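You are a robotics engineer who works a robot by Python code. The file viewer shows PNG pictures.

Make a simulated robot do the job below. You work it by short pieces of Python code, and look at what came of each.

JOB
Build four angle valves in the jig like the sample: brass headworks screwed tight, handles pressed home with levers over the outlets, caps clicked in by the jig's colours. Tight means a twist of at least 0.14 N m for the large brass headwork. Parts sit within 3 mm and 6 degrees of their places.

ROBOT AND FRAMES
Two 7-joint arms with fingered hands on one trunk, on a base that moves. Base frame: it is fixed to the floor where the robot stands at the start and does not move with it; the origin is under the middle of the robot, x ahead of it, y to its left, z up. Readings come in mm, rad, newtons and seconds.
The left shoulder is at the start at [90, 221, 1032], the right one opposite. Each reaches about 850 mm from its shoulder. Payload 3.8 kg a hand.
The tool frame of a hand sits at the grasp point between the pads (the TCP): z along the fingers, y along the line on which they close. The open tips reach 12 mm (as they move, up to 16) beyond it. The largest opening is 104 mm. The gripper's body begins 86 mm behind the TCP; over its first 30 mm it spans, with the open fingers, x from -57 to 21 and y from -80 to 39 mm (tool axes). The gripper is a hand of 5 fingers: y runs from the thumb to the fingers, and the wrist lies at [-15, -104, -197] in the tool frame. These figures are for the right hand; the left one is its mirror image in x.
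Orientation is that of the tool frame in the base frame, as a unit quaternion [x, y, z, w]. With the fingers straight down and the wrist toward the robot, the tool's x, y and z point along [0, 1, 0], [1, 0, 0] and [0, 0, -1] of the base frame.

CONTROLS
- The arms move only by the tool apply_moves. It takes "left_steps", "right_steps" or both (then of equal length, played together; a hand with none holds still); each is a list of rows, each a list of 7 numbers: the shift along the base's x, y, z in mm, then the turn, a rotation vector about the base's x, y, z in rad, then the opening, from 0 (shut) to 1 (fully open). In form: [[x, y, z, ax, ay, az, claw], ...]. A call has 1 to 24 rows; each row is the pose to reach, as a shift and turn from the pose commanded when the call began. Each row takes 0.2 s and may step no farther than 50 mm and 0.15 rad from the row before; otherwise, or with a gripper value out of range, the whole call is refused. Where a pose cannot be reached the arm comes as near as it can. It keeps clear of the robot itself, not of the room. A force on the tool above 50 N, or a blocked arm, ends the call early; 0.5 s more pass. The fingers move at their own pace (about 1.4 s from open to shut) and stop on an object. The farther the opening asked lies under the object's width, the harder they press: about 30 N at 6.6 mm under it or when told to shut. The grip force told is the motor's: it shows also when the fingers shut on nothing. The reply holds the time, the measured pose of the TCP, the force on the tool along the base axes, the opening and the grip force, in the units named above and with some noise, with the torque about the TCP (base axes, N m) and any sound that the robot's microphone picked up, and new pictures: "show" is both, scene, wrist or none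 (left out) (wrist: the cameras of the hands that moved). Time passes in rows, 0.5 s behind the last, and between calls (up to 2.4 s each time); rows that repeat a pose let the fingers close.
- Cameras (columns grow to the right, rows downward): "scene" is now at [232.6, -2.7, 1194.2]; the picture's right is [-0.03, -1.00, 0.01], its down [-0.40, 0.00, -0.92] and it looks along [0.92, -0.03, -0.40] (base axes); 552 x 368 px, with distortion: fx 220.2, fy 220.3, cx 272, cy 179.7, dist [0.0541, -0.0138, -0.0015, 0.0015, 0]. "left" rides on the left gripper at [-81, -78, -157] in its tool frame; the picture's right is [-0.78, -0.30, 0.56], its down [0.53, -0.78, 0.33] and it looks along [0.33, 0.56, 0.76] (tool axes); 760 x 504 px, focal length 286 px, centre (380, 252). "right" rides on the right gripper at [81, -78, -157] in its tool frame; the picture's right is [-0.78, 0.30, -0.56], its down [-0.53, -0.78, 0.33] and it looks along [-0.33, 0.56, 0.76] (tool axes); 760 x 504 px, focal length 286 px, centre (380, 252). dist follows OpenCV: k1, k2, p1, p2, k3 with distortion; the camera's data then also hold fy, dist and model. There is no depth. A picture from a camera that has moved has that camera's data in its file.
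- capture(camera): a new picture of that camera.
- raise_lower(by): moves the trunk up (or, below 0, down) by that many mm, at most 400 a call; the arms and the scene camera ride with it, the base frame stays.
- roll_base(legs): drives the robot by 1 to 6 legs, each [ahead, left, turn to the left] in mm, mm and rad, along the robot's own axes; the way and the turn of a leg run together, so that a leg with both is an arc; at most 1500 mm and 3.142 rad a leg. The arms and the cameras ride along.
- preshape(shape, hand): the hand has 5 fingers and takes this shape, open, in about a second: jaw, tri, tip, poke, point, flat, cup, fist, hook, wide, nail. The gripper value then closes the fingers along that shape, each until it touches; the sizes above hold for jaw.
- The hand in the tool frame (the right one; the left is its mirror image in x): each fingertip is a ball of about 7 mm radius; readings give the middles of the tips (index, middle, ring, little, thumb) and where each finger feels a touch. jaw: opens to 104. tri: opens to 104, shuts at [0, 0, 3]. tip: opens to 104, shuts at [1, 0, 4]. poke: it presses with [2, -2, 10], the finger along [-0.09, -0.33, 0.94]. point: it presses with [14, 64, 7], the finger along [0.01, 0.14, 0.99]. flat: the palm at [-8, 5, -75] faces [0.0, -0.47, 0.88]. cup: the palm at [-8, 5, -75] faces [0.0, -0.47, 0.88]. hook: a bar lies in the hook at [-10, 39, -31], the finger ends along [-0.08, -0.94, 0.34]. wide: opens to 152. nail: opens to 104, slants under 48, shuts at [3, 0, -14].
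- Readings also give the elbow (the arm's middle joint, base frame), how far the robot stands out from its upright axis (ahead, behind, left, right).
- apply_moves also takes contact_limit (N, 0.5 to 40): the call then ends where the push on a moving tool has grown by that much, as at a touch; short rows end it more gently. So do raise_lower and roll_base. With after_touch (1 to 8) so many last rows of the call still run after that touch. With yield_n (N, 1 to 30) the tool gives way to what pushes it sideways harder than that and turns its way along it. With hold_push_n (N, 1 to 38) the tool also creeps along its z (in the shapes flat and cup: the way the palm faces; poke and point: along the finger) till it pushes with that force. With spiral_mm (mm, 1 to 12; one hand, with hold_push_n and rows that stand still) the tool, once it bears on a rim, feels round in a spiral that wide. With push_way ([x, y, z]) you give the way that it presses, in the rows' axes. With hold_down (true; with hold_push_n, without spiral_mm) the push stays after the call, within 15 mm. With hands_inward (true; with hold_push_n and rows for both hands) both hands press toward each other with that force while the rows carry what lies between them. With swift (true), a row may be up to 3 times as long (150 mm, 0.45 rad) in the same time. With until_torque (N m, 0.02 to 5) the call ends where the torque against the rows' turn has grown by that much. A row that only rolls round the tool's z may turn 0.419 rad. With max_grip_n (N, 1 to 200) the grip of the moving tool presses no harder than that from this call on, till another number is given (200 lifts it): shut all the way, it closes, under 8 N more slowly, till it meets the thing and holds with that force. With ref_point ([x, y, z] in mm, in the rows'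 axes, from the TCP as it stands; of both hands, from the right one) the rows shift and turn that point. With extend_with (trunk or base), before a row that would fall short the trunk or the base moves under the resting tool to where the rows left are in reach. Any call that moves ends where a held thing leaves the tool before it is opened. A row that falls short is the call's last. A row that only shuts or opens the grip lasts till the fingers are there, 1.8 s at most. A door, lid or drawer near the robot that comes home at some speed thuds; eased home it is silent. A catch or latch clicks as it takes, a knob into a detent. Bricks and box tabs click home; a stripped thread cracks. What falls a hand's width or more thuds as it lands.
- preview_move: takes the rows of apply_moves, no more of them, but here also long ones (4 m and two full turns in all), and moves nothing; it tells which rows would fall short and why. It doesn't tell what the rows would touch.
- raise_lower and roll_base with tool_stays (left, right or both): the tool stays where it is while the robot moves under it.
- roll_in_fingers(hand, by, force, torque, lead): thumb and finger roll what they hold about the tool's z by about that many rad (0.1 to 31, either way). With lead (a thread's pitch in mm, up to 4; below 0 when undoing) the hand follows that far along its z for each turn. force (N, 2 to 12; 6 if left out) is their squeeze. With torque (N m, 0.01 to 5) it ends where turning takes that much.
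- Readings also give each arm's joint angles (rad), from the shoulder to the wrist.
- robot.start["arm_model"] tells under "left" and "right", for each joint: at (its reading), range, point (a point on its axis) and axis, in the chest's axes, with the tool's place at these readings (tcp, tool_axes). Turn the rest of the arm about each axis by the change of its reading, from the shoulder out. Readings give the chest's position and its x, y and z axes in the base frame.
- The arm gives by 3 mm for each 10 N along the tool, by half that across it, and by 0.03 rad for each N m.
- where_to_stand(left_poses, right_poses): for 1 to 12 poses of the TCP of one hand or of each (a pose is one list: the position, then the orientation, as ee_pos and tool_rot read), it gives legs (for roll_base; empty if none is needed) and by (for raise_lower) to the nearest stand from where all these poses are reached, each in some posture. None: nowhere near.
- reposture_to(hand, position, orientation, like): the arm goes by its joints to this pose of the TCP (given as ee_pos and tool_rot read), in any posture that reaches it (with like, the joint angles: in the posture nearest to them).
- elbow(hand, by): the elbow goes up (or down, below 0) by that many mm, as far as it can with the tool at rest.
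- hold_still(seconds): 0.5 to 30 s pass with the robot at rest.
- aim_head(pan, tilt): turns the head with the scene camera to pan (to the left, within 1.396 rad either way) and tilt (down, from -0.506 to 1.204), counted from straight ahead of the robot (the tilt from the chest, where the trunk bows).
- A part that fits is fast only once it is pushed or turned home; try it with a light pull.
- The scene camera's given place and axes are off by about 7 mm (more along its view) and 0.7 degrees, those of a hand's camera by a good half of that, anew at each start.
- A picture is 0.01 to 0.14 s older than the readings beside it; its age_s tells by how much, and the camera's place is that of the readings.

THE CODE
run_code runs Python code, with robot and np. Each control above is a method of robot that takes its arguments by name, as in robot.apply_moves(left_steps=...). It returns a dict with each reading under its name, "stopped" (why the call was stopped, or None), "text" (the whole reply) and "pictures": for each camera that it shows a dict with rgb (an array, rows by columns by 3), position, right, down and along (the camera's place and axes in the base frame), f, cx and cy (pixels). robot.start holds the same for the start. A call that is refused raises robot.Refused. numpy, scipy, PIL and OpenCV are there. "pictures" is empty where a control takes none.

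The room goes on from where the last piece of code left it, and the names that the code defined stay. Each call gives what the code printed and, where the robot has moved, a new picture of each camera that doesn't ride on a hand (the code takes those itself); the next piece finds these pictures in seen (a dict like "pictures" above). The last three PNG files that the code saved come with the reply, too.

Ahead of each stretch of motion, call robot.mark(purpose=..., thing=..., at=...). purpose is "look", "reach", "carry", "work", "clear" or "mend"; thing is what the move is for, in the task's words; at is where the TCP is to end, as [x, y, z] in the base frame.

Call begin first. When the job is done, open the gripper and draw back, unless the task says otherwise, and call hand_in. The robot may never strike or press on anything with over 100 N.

Request:
begin()

```text
The code runs in /workdir/runs/start0.
time: 0.0
left_ee_pos: [584.6, 208.3, 1148.4]
left_tool_rot: [0.707, 0.707, 0.0, 0.0]
left_ft_force: [0.3, 0.1, 0.2]
left_wrist_torque: [-0.02, 0.05, -0.02]
left_grip_width: 103.6
left_grasp_force: 0.0
left_shape: jaw
left_fingertips: [[-6.2, 57.7, 2.8], [11.1, 59.2, 4.5], [28.0, 60.1, 0.4], [43.3, 57.0, -19.4], [-0.3, -59.3, 3.0]]
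left_joint angles: [1.969, 0.583, -0.712, 1.473, 1.026, -2.011, 0.571]
left_elbow: [343.8, 366.0, 1085.1]
right_ee_pos: [462.1, -271.0, 1118.1]
right_tool_rot: [0.707, 0.707, -0.001, 0.0]
right_ft_force: [0.3, 0.5, 0.3]
right_wrist_torque: [0.01, -0.04, 0.0]
right_grip_width: 103.7
right_grasp_force: 0.1
right_shape: jaw
right_fingertips: [[6.5, 57.8, 3.0], [-10.5, 59.5, 4.7], [-27.9, 58.8, -0.3], [-42.8, 57.1, -19.1], [0.0, -58.6, 2.2]]
right_joint angles: [1.908, 1.063, -0.668, 1.963, -1.703, 2.011, -2.398]
right_elbow: [245.3, -467.0, 1064.7]
trunk travel left (down, up): [-125.0, 331.0]
robot x, y, heading: [2.3, -2.3, -0.0]
stands out: [661.0, 316.0, 445.0, 546.0]
chest position: [52.3, 0.2, 1043.8]
chest axes: [[0.9592, 0.0, -0.2826], [0.0, 1.0, 0.0], [0.2826, 0.0, 0.9592]]
head pan, tilt: [-0.026, 0.122]
at 0 s; pictures: scene
```

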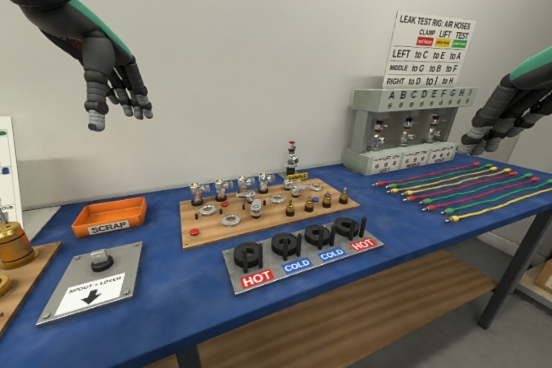

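```python
import numpy as np, cv2, json
from PIL import Image
s=robot.start
print(s.keys())
for k,v in s.items():
    if k not in('pictures','text'): print(k,v)
p=s['pictures']['scene']
print({k:v for k,v in p.items() if k!='rgb'})
def zoom(p,box,sc,name):
    im=Image.fromarray(p['rgb'] if isinstance(p,dict) else p).crop(box)
    im=im.resize((int(im.width*sc),int(im.height*sc)),Image.LANCZOS); im.save(name)
zoom(p,(160,130,400,310),5,'z1.png')
zoom(p,(0,0,552,368),2.5,'z0.png')
for c in ['left','right']:
    r=robot.capture(camera=c)
    print(type(r), r.keys())
```

```text
dict_keys(['stopped', 'text', 'time', 'left_ee_pos', 'left_tool_rot', 'left_ft_force', 'left_wrist_torque', 'left_grip_width', 'left_grasp_force', 'left_shape', 'left_fingertips', 'left_joint angles', 'left_elbow', 'right_ee_pos', 'right_tool_rot', 'right_ft_force', 'right_wrist_torque', 'right_grip_width', 'right_grasp_force', 'right_shape', 'right_fingertips', 'right_joint angles', 'right_elbow', 'trunk travel left (down, up)', 'robot x, y, heading', 'stands out', 'chest position', 'chest axes', 'head pan, tilt', 'pictures', 'arm_model'])
stopped None
time 0.0
left_ee_pos [584.6, 208.3, 1148.4]
left_tool_rot [0.707, 0.707, 0.0, 0.0]
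left_ft_force [0.3, 0.1, 0.2]
left_wrist_torque [-0.02, 0.05, -0.02]
left_grip_width 103.6
left_grasp_force 0.0
left_shape jaw
left_fingertips [[-6.2, 57.7, 2.8], [11.1, 59.2, 4.5], [28.0, 60.1, 0.4], [43.3, 57.0, -19.4], [-0.3, -59.3, 3.0]]
left_joint angles [1.969, 0.583, -0.712, 1.473, 1.026, -2.011, 0.571]
left_elbow [343.8, 366.0, 1085.1]
right_ee_pos [462.1, -271.0, 1118.1]
right_tool_rot [0.707, 0.707, -0.001, 0.0]
right_ft_force [0.3, 0.5, 0.3]
right_wrist_torque [0.01, -0.04, 0.0]
right_grip_width 103.7
right_grasp_force 0.1
right_shape jaw
right_fingertips [[6.5, 57.8, 3.0], [-10.5, 59.5, 4.7], [-27.9, 58.8, -0.3], [-42.8, 57.1, -19.1], [0.0, -58.6, 2.2]]
right_joint angles [1.908, 1.063, -0.668, 1.963, -1.703, 2.011, -2.398]
right_elbow [245.3, -467.0, 1064.7]
trunk travel left (down, up) [-125.0, 331.0]
robot x, y, heading [2.3, -2.3, -0.0]
stands out [661.0, 316.0, 445.0, 546.0]
chest position [52.3, 0.2, 1043.8]
chest axes [[0.9592, 0.0, -0.2826], [0.0, 1.0, 0.0], [0.2826, 0.0, 0.9592]]
head pan, tilt [-0.026, 0.122]
arm_model {'left': {'at': [1.96891, 0.58224, -0.71175, 1.47271, 1.02643, -2.0101, 0.5709], 'range': [[-1.15192, 2.96706], [-0.40143, 2.56563], [-2.56563, 2.56563], [0.03491, 2.51327], [-2.86234, 2.86234], [-2.00713, 2.00713], [-3.00197, 3.00197]], 'point': [[39.6, 152.1, 0.2], [39.6, 221.1, 0.2], [107.0, 269.3, 28.6], [265.5, 365.6, 119.6], [299.9, 332.0, 217.4], [325.0, 222.9, 410.4], [369.1, 222.9, 377.6]], 'axis': [[0.0, -1.0, 0.0], [-0.3879, 0.0, 0.9217], [-0.7698, -0.5499, -0.324], [0.6371, -0.6325, -0.4405], [-0.1126, 0.4891, -0.865], [-0.3224, -0.8414, -0.4338], [-0.8028, 0.0002, 0.5962]], 'slides': [False, False, False, False, False, False, False], 'tcp': [480.9, 207.9, 250.6], 'tool_axes': [[0.0002, 1.0, -0.0001], [0.9593, -0.0001, 0.2823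], [0.2823, -0.0002, -0.9593]]}, 'right': {'at': [1.90799, 1.06308, -0.66776, 1.96332, -1.70309, 2.00992, -2.39896], 'range': [[-1.15192, 2.96706], [-0.40143, 2.56563], [-2.56563, 2.56563], [0.03491, 2.51327], [-2.86234, 2.86234], [-2.00713, 2.00713], [-3.00197, 3.00197]], 'point': [[39.6, -152.1, 0.2], [39.6, -221.1, 0.2], [79.8, -297.6, 14.3], [181.0, -467.4, 74.4], [202.2, -423.6, 172.0], [214.7, -287.0, 347.9], [258.9, -287.0, 315.1]], 'axis': [[0.0, -1.0, 0.0], [0.3312, 0.0, -0.9436], [0.4588, -0.8739, 0.161], [-0.8525, -0.3817, 0.3571], [0.0561, 0.6124, 0.7886], [-0.4027, 0.7366, -0.5434], [0.8031, -0.0005, -0.5958]], 'slides': [False, False, False, False, False, False, False], 'tcp': [370.7, -272.1, 188.2], 'tool_axes': [[0.0003, 1.0, -0.0004], [0.9592, -0.0002, 0.2828], [0.2828, -0.0005, -0.9592]]}}
{'position': array([ 232.6,   -2.7, 1194.2]), 'right': array([-0.0254, -0.9996,  0.0075]), 'down': array([-0.3967,  0.0032, -0.9179]), 'along': array([ 0.9176, -0.0263, -0.3967]), 'f': 220.2, 'cx': 272.0, 'cy': 179.7, 'fy': 220.3, 'dist': array([ 0.0541, -0.0138, -0.0015,  0.0015,  0.    ]), 'model': 'radial', 'age_s': 0.099}
<class 'dict'> dict_keys(['stopped', 'text', 'taken', 'pictures'])
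<class 'dict'> dict_keys(['stopped', 'text', 'taken', 'pictures'])
at 0 s; pictures: z1.png, z0.png
```

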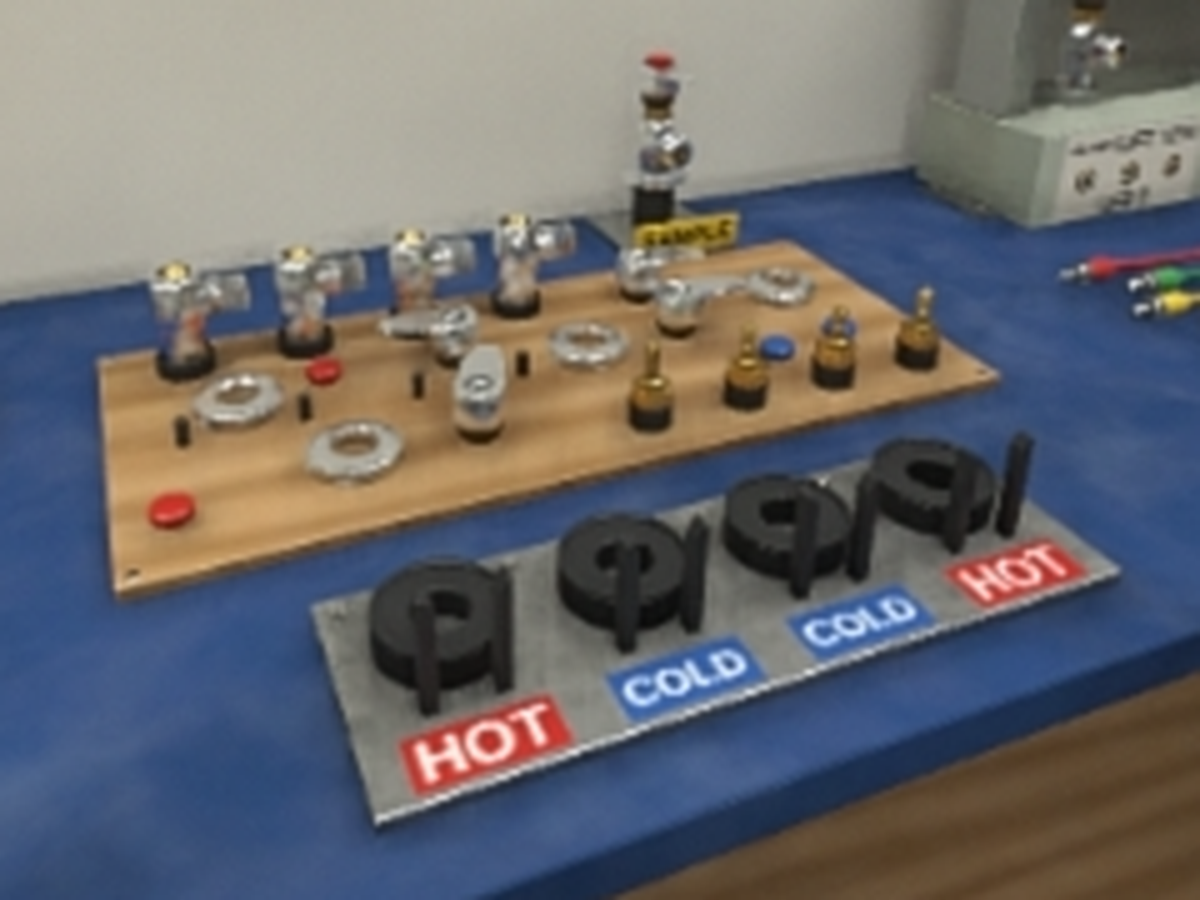

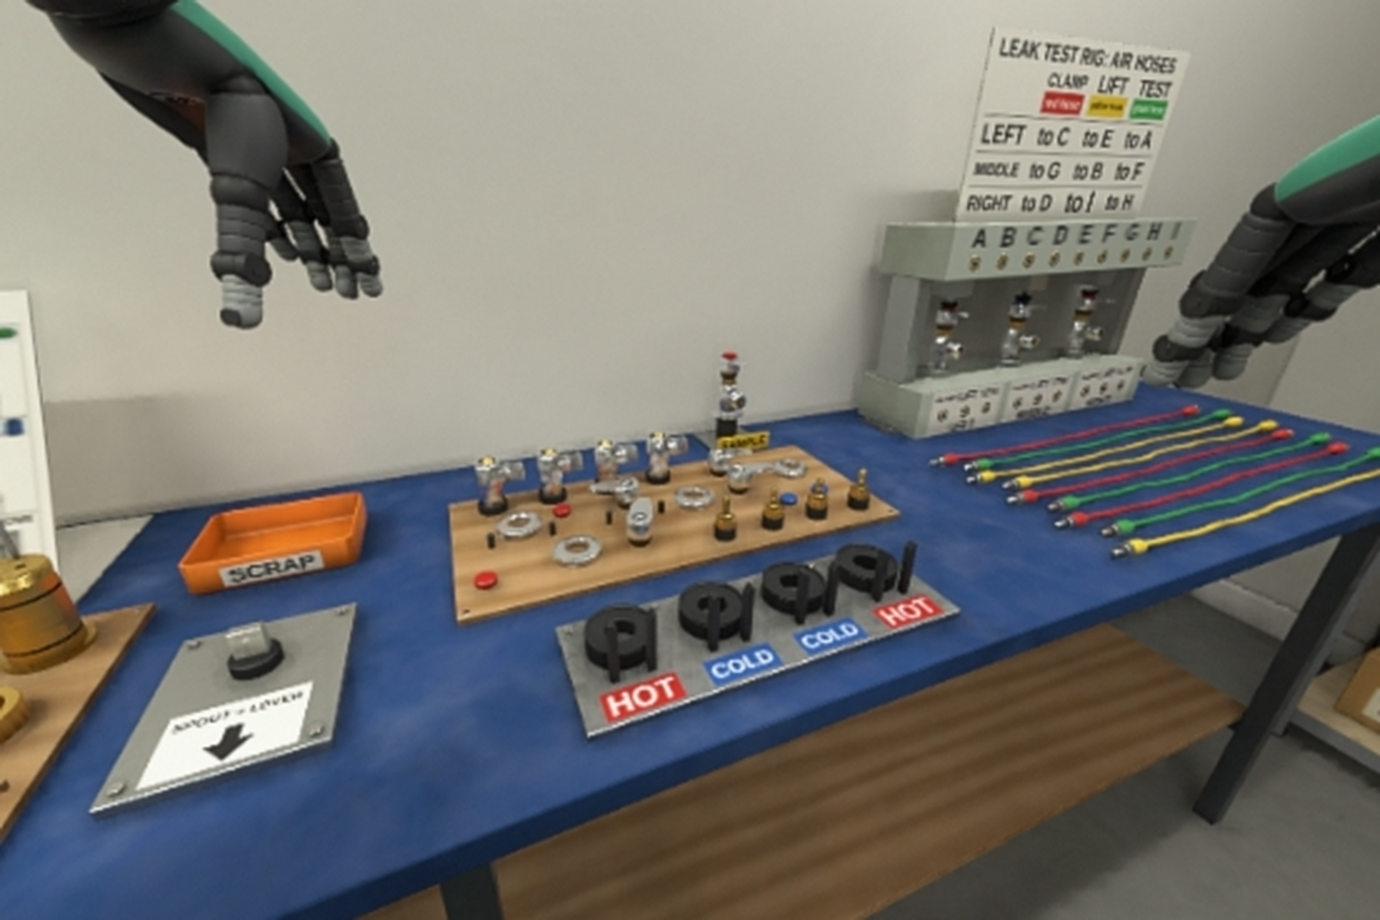

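```python
P={}
for c in ['left','right']:
    r=robot.capture(camera=c)
    P[c+'0']=r['pictures'][c]
    print({k:v for k,v in r['pictures'][c].items() if k!='rgb'})
    zoom(r['pictures'][c],(0,0,760,504),2,c+'.png')
P['s0']=robot.start['pictures']['scene']
```

```text
{'position': array([ 505.8,  125.7, 1303.4]), 'right': array([-0.2957, -0.7762, -0.5568]), 'down': array([-0.7778,  0.5341, -0.3315]), 'along': array([ 0.5547,  0.3351, -0.7616]), 'f': 286.3, 'cx': 380.0, 'cy': 252.0, 'age_s': 0.125}
{'position': array([ 383.1, -189.9, 1277.4]), 'right': array([ 0.2953, -0.7755,  0.558 ]), 'down': array([-0.7771, -0.5347, -0.332 ]), 'along': array([ 0.5559, -0.3356, -0.7605]), 'f': 286.3, 'cx': 380.0, 'cy': 252.0, 'age_s': 0.121}
at 0 s; pictures: left.png, right.png
```

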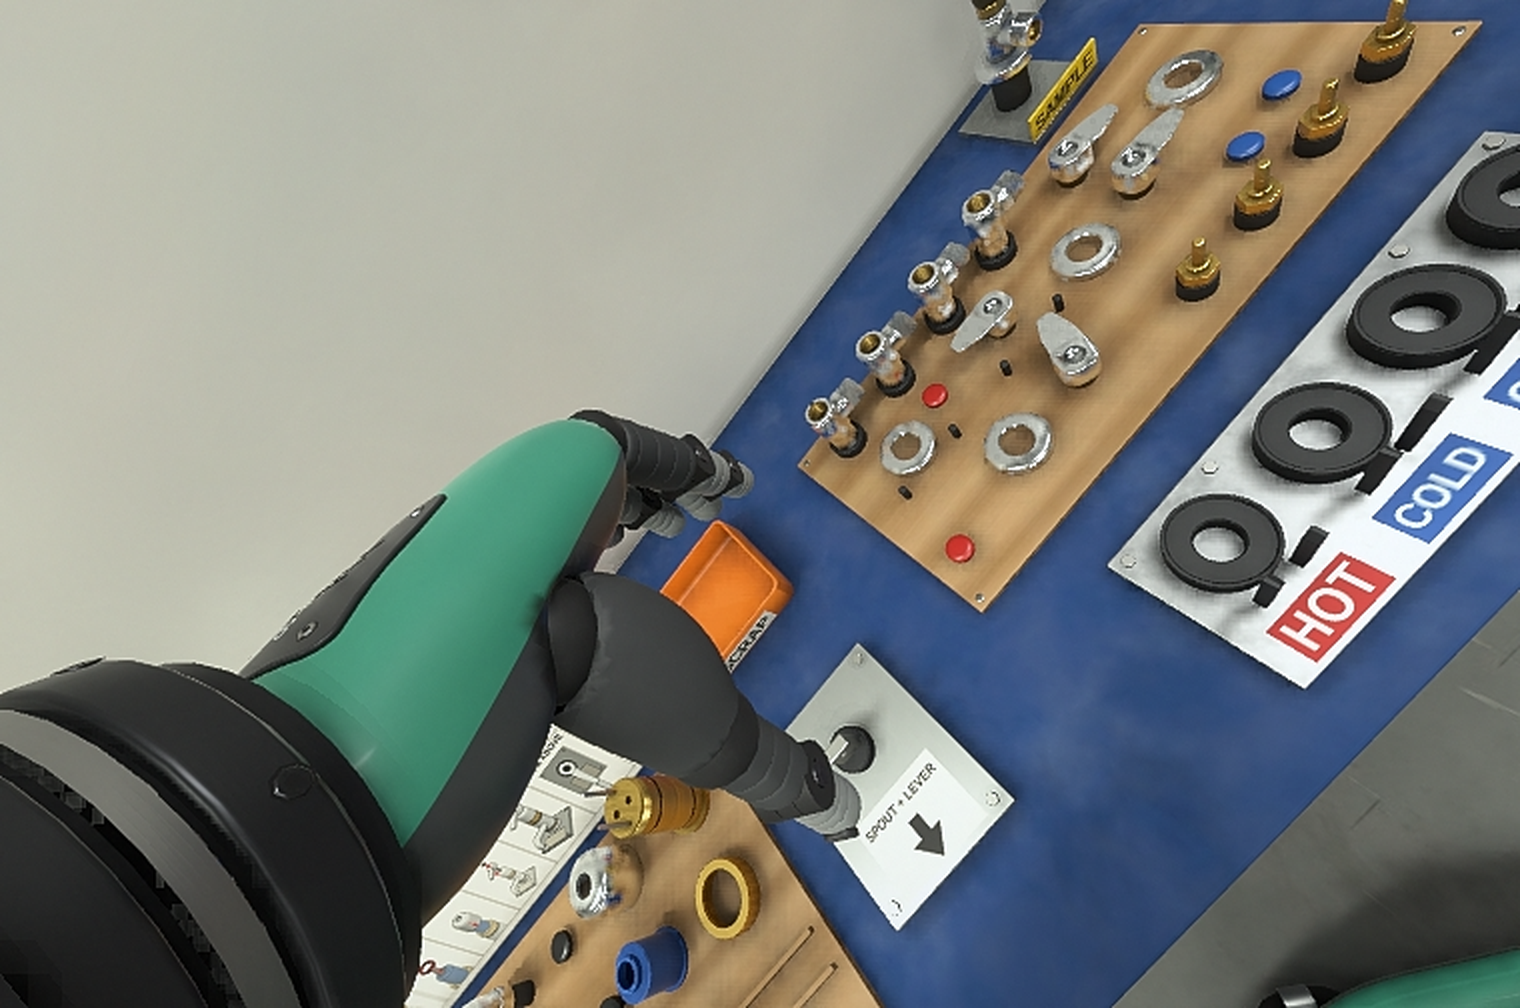

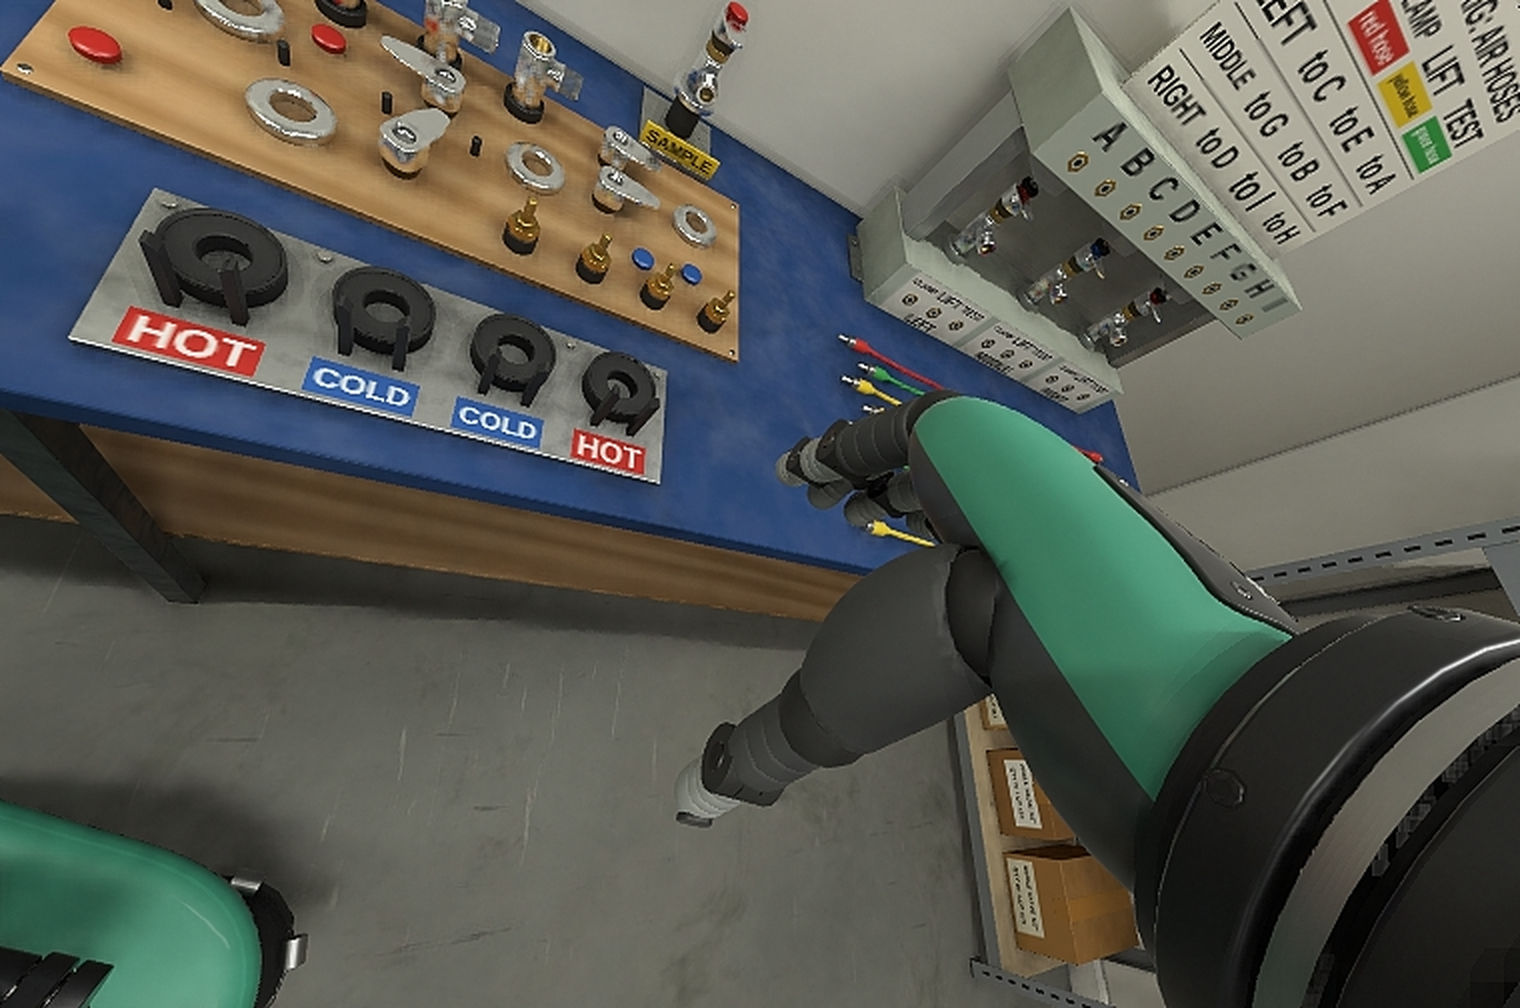

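```python
def avg(c,n=6):
    ps=[robot.capture(camera=c)['pictures'][c] for _ in range(n)]
    p=dict(ps[0]); p['rgb']=np.mean([q['rgb'].astype(float) for q in ps],0).round().astype(np.uint8)
    for k in ['position','right','down','along']: p[k]=np.mean([q[k] for q in ps],0)
    return p
P['l0']=avg('left');P['r0']=avg('right');P['s0']=avg('scene')
zoom(P['l0'],(390,0,620,200),6,'a.png')
zoom(P['r0'],(160,0,400,160),6,'b.png')
zoom(P['s0'],(260,130,330,200),14,'c.png')
```

```text
at 0 s; pictures: a.png, b.png, c.png
```

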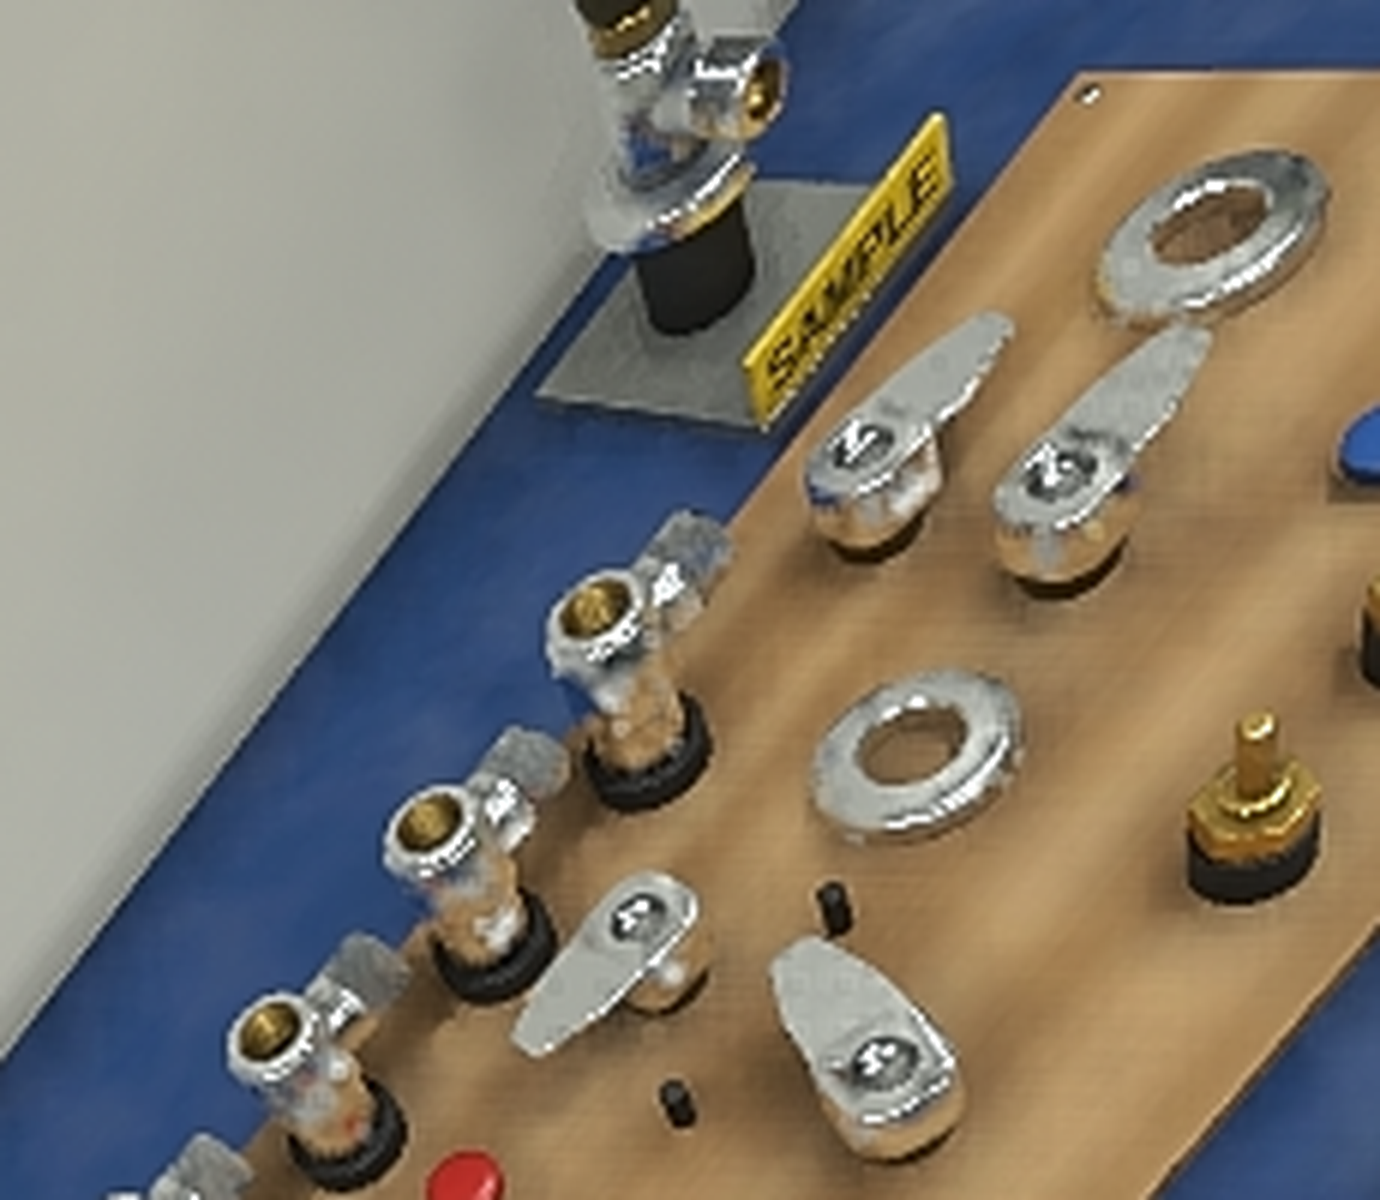

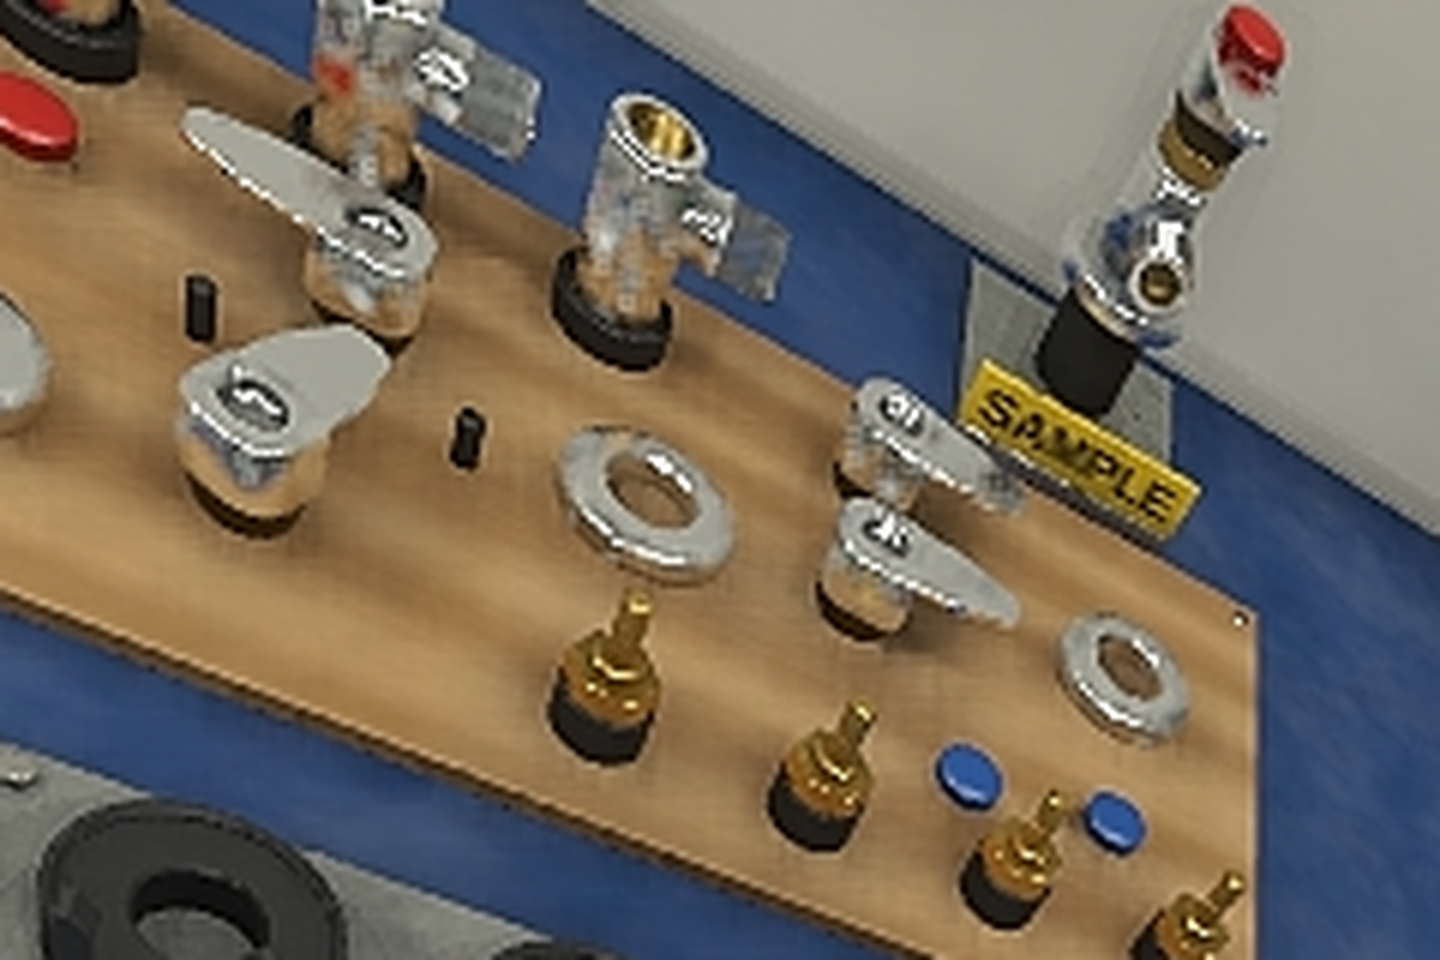

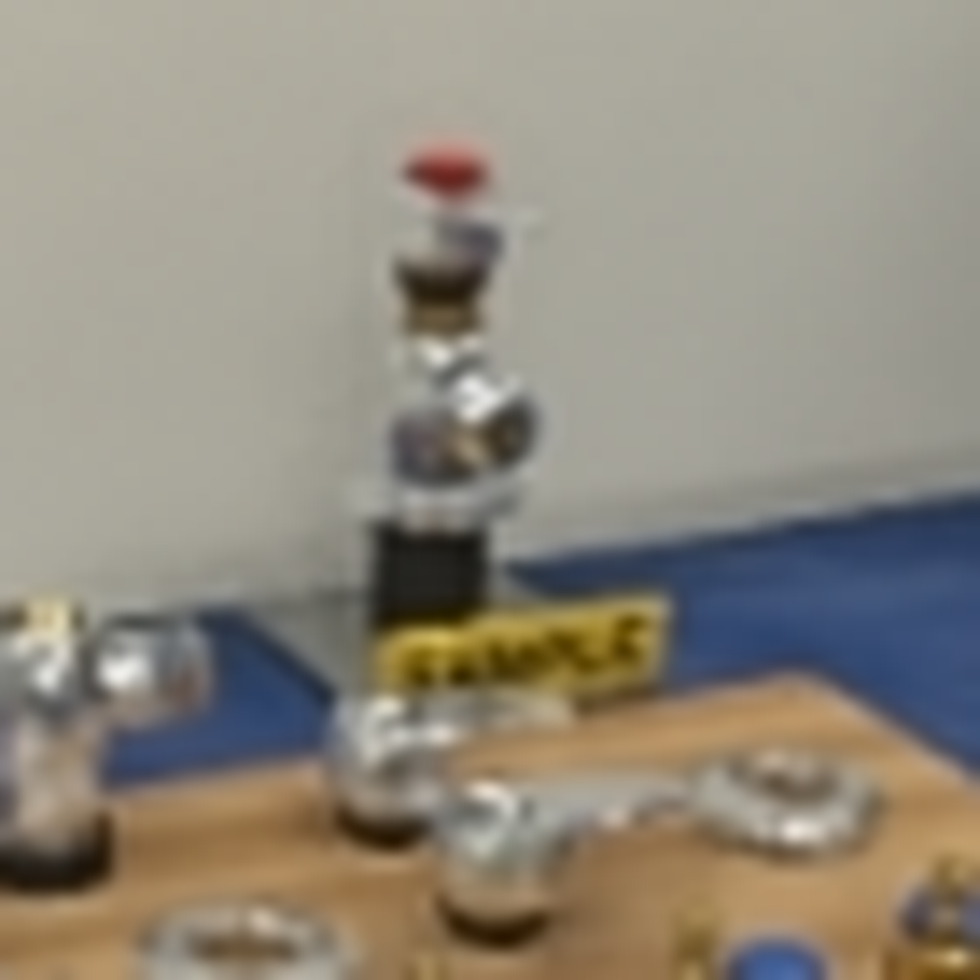

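```python
from scipy.spatial.transform import Rotation as Rot
from scipy.optimize import least_squares
from PIL import ImageDraw
def camR(p):
    M=np.array([p['right'],p['down'],p['along']]); U,_,Vt=np.linalg.svd(M); return U@Vt
def Kof(p): return np.array([[p['f'],0,p['cx']],[0,p.get('fy',p['f']),p['cy']],[0,0,1.]])
def proj(p,X):
    X=np.atleast_2d(np.array(X,float)); c=(X-p['position'])@camR(p).T
    x=c[:,0]/c[:,2]; y=c[:,1]/c[:,2]
    if 'dist' in p:
        k1,k2,p1,p2,k3=p['dist']; r2=x*x+y*y; k=1+k1*r2+k2*r2**2+k3*r2**3
        x,y=x*k+2*p1*x*y+p2*(r2+2*x*x), y*k+p1*(r2+2*y*y)+2*p2*x*y
    return np.stack([p['f']*x+p['cx'],p.get('fy',p['f'])*y+p['cy']],1)
def ray(p,uv):
    uv=np.array(uv,float).reshape(1,1,2)
    n=cv2.undistortPoints(uv,Kof(p),np.array(p.get('dist',np.zeros(5)),float)).ravel()
    d=camR(p).T@np.array([n[0],n[1],1]); return d/np.linalg.norm(d)
def onz(p,uv,z):
    d=ray(p,uv); return p['position']+d*(z-p['position'][2])/d[2]
def tri(obs):
    A=np.zeros((3,3));b=np.zeros(3)
    for p,uv in obs:
        d=ray(p,uv);M=np.eye(3)-np.outer(d,d);A+=M;b+=M@p['position']
    X=np.linalg.solve(A,b)
    return X,[np.round(proj(p,X)[0]-uv,1).tolist() for p,uv in obs]
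def gz(p,box,sc,name,step=10,pts=None,gamma=1.0):
    # zoom with pixel ticks; pixel centre convention: integer = centre of pixel
    rgb=p['rgb'] if isinstance(p,dict) else p
    if gamma!=1: rgb=(255*(rgb/255.)**gamma).astype(np.uint8)
    im=Image.fromarray(rgb).crop(box); im=im.resize((int(im.width*sc),int(im.height*sc)),Image.BICUBIC)
    d=ImageDraw.Draw(im)
    for u in range((box[0]//step+1)*step,box[2],step):
        x=(u-box[0]+.5)*sc; d.line([x,0,x,8],fill='yellow'); d.text((x+2,8),str(u),fill='yellow')
    for v in range((box[1]//step+1)*step,box[3],step):
        y=(v-box[1]+.5)*sc; d.line([0,y,8,y],fill='yellow'); d.text((10,y-5),str(v),fill='yellow')
    if pts is not None:
        for u,v in np.array(pts).reshape(-1,2):
            x=(u-box[0]+.5)*sc;y=(v-box[1]+.5)*sc; d.ellipse([x-1.5,y-1.5,x+1.5,y+1.5],fill=(0,255,0))
    if name: im.save(name)
    return im
L,R,S=P['l0'],P['r0'],P['s0']
def h(u,v,sc=2): return np.array([u/sc-.5,v/sc-.5])
def s5(u,v): return np.array([u/5-.5+160,v/5-.5+130])
feats={
'boardFL':[(L,h(980,598)),(R,h(25,69)),(S,s5(131,574))],
'boardFR':[(L,h(1458,31)),(R,h(733,353)),(S,s5(983,372))],
'boardBR':[(L,h(1143,32)),(R,h(733,206))],
'red1':[(L,h(960,547)),(R,h(96,44)),(S,s5(172,507))],
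'red2':[(L,h(934,395)),(R,h(329,38)),(S,s5(324,369))],
'blue1':[(L,h(1246,145)),(R,h(643,257)),(S,s5(777,346))],
'jigFL':[(L,h(1306,687)),(R,h(69,338)),(S,s5(377,820))],
'jigBL':[(L,h(1108,570)),(R,h(155,188)),(S,s5(311,605))],
'nest1':[(L,h(1220,541)),(R,h(221,250)),(S,s5(441,604))],
'nest2':[(L,h(1319,427)),(R,h(384,304)),(S,s5(624,557))],
'nest3':[(L,h(1426,312)),(R,h(513,348)),(S,s5(788,512))],
'body4top':[(L,h(979,204)),(R,h(539,45)),(S,s5(514,220))],
'hw1top':[(L,h(1199,241)),(R,h(532,200)),(S,s5(654,346))],
'samplecap':[(R,h(737,12)),(S,s5(659,60))],
}
for k,o in feats.items():
    X,e=tri(o); print(k,X.round(1),e)
```

```text
boardFL [645.6 180.2 854.8] [[-0.8, -1.3], [-3.6, -0.3], [0.8, 0.1]]
boardFR [ 833.5 -283.6  851.9] [[-0.5, -1.6], [-1.0, 1.0], [0.1, -0.3]]
boardBR [1031.  -201.9  854.7] [[-0.1, -1.3], [-0.7, 0.6]]
red1 [685.6 173.  862.5] [[-0.8, -1.0], [-2.6, 0.0], [0.7, 0.0]]
red2 [822.3 124.  861.2] [[-0.4, -1.2], [-1.6, 0.2], [0.2, 0.1]]
blue1 [ 849.5 -157.9  862.7] [[-0.9, -1.0], [-1.2, 1.2], [0.2, -0.4]]
jigFL [515.8  51.2 853.7] [[-1.9, -1.0], [-3.1, 0.5], [1.2, -0.3]]
jigBL [623.2  95.1 854.5] [[-1.0, -2.8], [-4.5, 0.4], [0.6, 0.2]]
nest1 [602.2  36.2 872.7] [[-0.8, -1.7], [-2.3, 0.6], [0.3, -0.0]]
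nest2 [635.4 -43.9 870.5] [[-1.3, -0.8], [-1.4, 1.1], [0.4, -0.5]]
nest3 [ 665.7 -124.   871.3] [[-0.8, -1.6], [-1.3, 1.1], [0.1, -0.2]]
body4top [916.3   9.3 920.5] [[-0.4, -1.2], [-1.1, 0.0], [0.3, 0.2]]
hw1top [773.5 -69.9 903.7] [[-0.8, -1.2], [-1.2, 1.3], [0.1, -0.4]]
samplecap [1078.  -100.2  991.1] [[-0.0, 0.6], [-0.1, -0.2]]
at 0 s; pictures: none, as the robot has not moved
```

```python
def corr(p,x):
    q=dict(p); Rm=camR(p)
    q['position']=p['position']+Rm.T@x[:3]
    Rn=Rot.from_rotvec(x[3:6]).as_matrix()@Rm
    q['right'],q['down'],q['along']=Rn
    return q
names=list(feats); X0=np.array([tri(feats[k])[0] for k in names])
cams=[L,R,S]
def res(x):
    cs=[corr(c,x[6*i:6*i+6]) for i,c in enumerate(cams)]
    X=x[18:].reshape(-1,3); r=[]
    for k,Xi in zip(names,X):
        for p,uv in feats[k]:
            i=[j for j,c in enumerate(cams) if c is p][0]
            r+=list((proj(cs[i],Xi)[0]-uv)/0.5)
    r+=list(x[:18]/np.array([2.5]*3+[.005]*3+[2.5]*3+[.005]*3+[4,4,6]+[.008]*3))
    return np.array(r)
o=least_squares(res,np.r_[np.zeros(18),X0.ravel()],x_scale='jac')
print(o.x[:18].reshape(3,6).round(4),o.cost)
for k,X in zip(names,o.x[18:].reshape(-1,3)): print(k,X.round(1))
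Lc,Rc,Sc=[corr(c,o.x[6*i:6*i+6]) for i,c in enumerate(cams)]
th=np.radians(22.1)
def topview(p,z,a0,a1,b0,b1,sc,th=0,org=(0,0),name=None,grid=50):
    A,B=np.meshgrid(a1-(np.arange(int((a1-a0)*sc))+.5)/sc,b1-(np.arange(int((b1-b0)*sc))+.5)/sc,indexing='ij')
    X=np.stack([org[0]+A*np.cos(th)-B*np.sin(th),org[1]+A*np.sin(th)+B*np.cos(th),A*0+z],-1)
    uv=proj(p,X.reshape(-1,3)).reshape(A.shape+(2,)).astype(np.float32)
    im=Image.fromarray(cv2.remap(p['rgb'],uv[...,0],uv[...,1],cv2.INTER_CUBIC))
    d=ImageDraw.Draw(im)
    if grid:
        for a in np.arange(np.ceil(a0/grid)*grid,a1,grid):
            y=(a1-a)*sc; d.line([0,y,10,y],fill='yellow'); d.text((12,y-5),'%d'%a,fill='yellow')
            for b in np.arange(np.ceil(b0/grid)*grid,b1,grid):
                x=(b1-b)*sc; d.line([x-2,y,x+2,y],fill=(0,255,0)); d.line([x,y-2,x,y+2],fill=(0,255,0))
        for b in np.arange(np.ceil(b0/grid)*grid,b1,grid):
            x=(b1-b)*sc; d.line([x,0,x,10],fill='yellow'); d.text((x+2,10),'%d'%b,fill='yellow')
    if name: im.save(name)
    return im
topview(Lc,855,420,1000,-650,50,2,th,name='a.png');topview(Rc,855,420,1000,-650,50,2,th,name='b.png')
def toB(X): return np.array([X[0]*np.cos(th)+X[1]*np.sin(th),-X[0]*np.sin(th)+X[1]*np.cos(th),X[2]])
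print('leg foot',toB(onz(Rc,h(185,600),0)),toB(onz(Sc,h(1207,822,2.5),0)))
```

```text
[[-4.6760e-01 -1.1503e+00  1.8340e-01 -1.5000e-03 -1.5000e-03 -1.0000e-04]
 [-1.0093e+00  1.0972e+00 -7.0770e-01 -9.0000e-04  3.7000e-03  2.0000e-04]
 [ 5.9410e-01 -1.5280e-01  2.4574e+00 -1.9000e-03  8.0000e-04  5.8000e-03]] 14.243196071921098
boardFL [643.9 178.9 857.5]
boardFR [ 829.4 -280.5  856.4]
boardBR [1025.3 -199.7  858.6]
red1 [683.2 171.7 865.8]
red2 [818.7 123.3 864.7]
blue1 [ 844.9 -156.2  867.6]
jigFL [514.8  50.4 856.8]
jigBL [622.1  94.1 856.4]
nest1 [600.8  36.  875.3]
nest2 [633.5 -43.6 874.5]
nest3 [ 663.7 -122.9  874.7]
body4top [912.3   9.4 923.1]
hw1top [770.3 -69.  907.5]
samplecap [1066.7  -98.3  994.7]
leg foot [517.54537712 -53.79895168   0.        ] [  512.87201412 -1447.53155627     0.        ]
at 0 s; pictures: a.png, b.png
```

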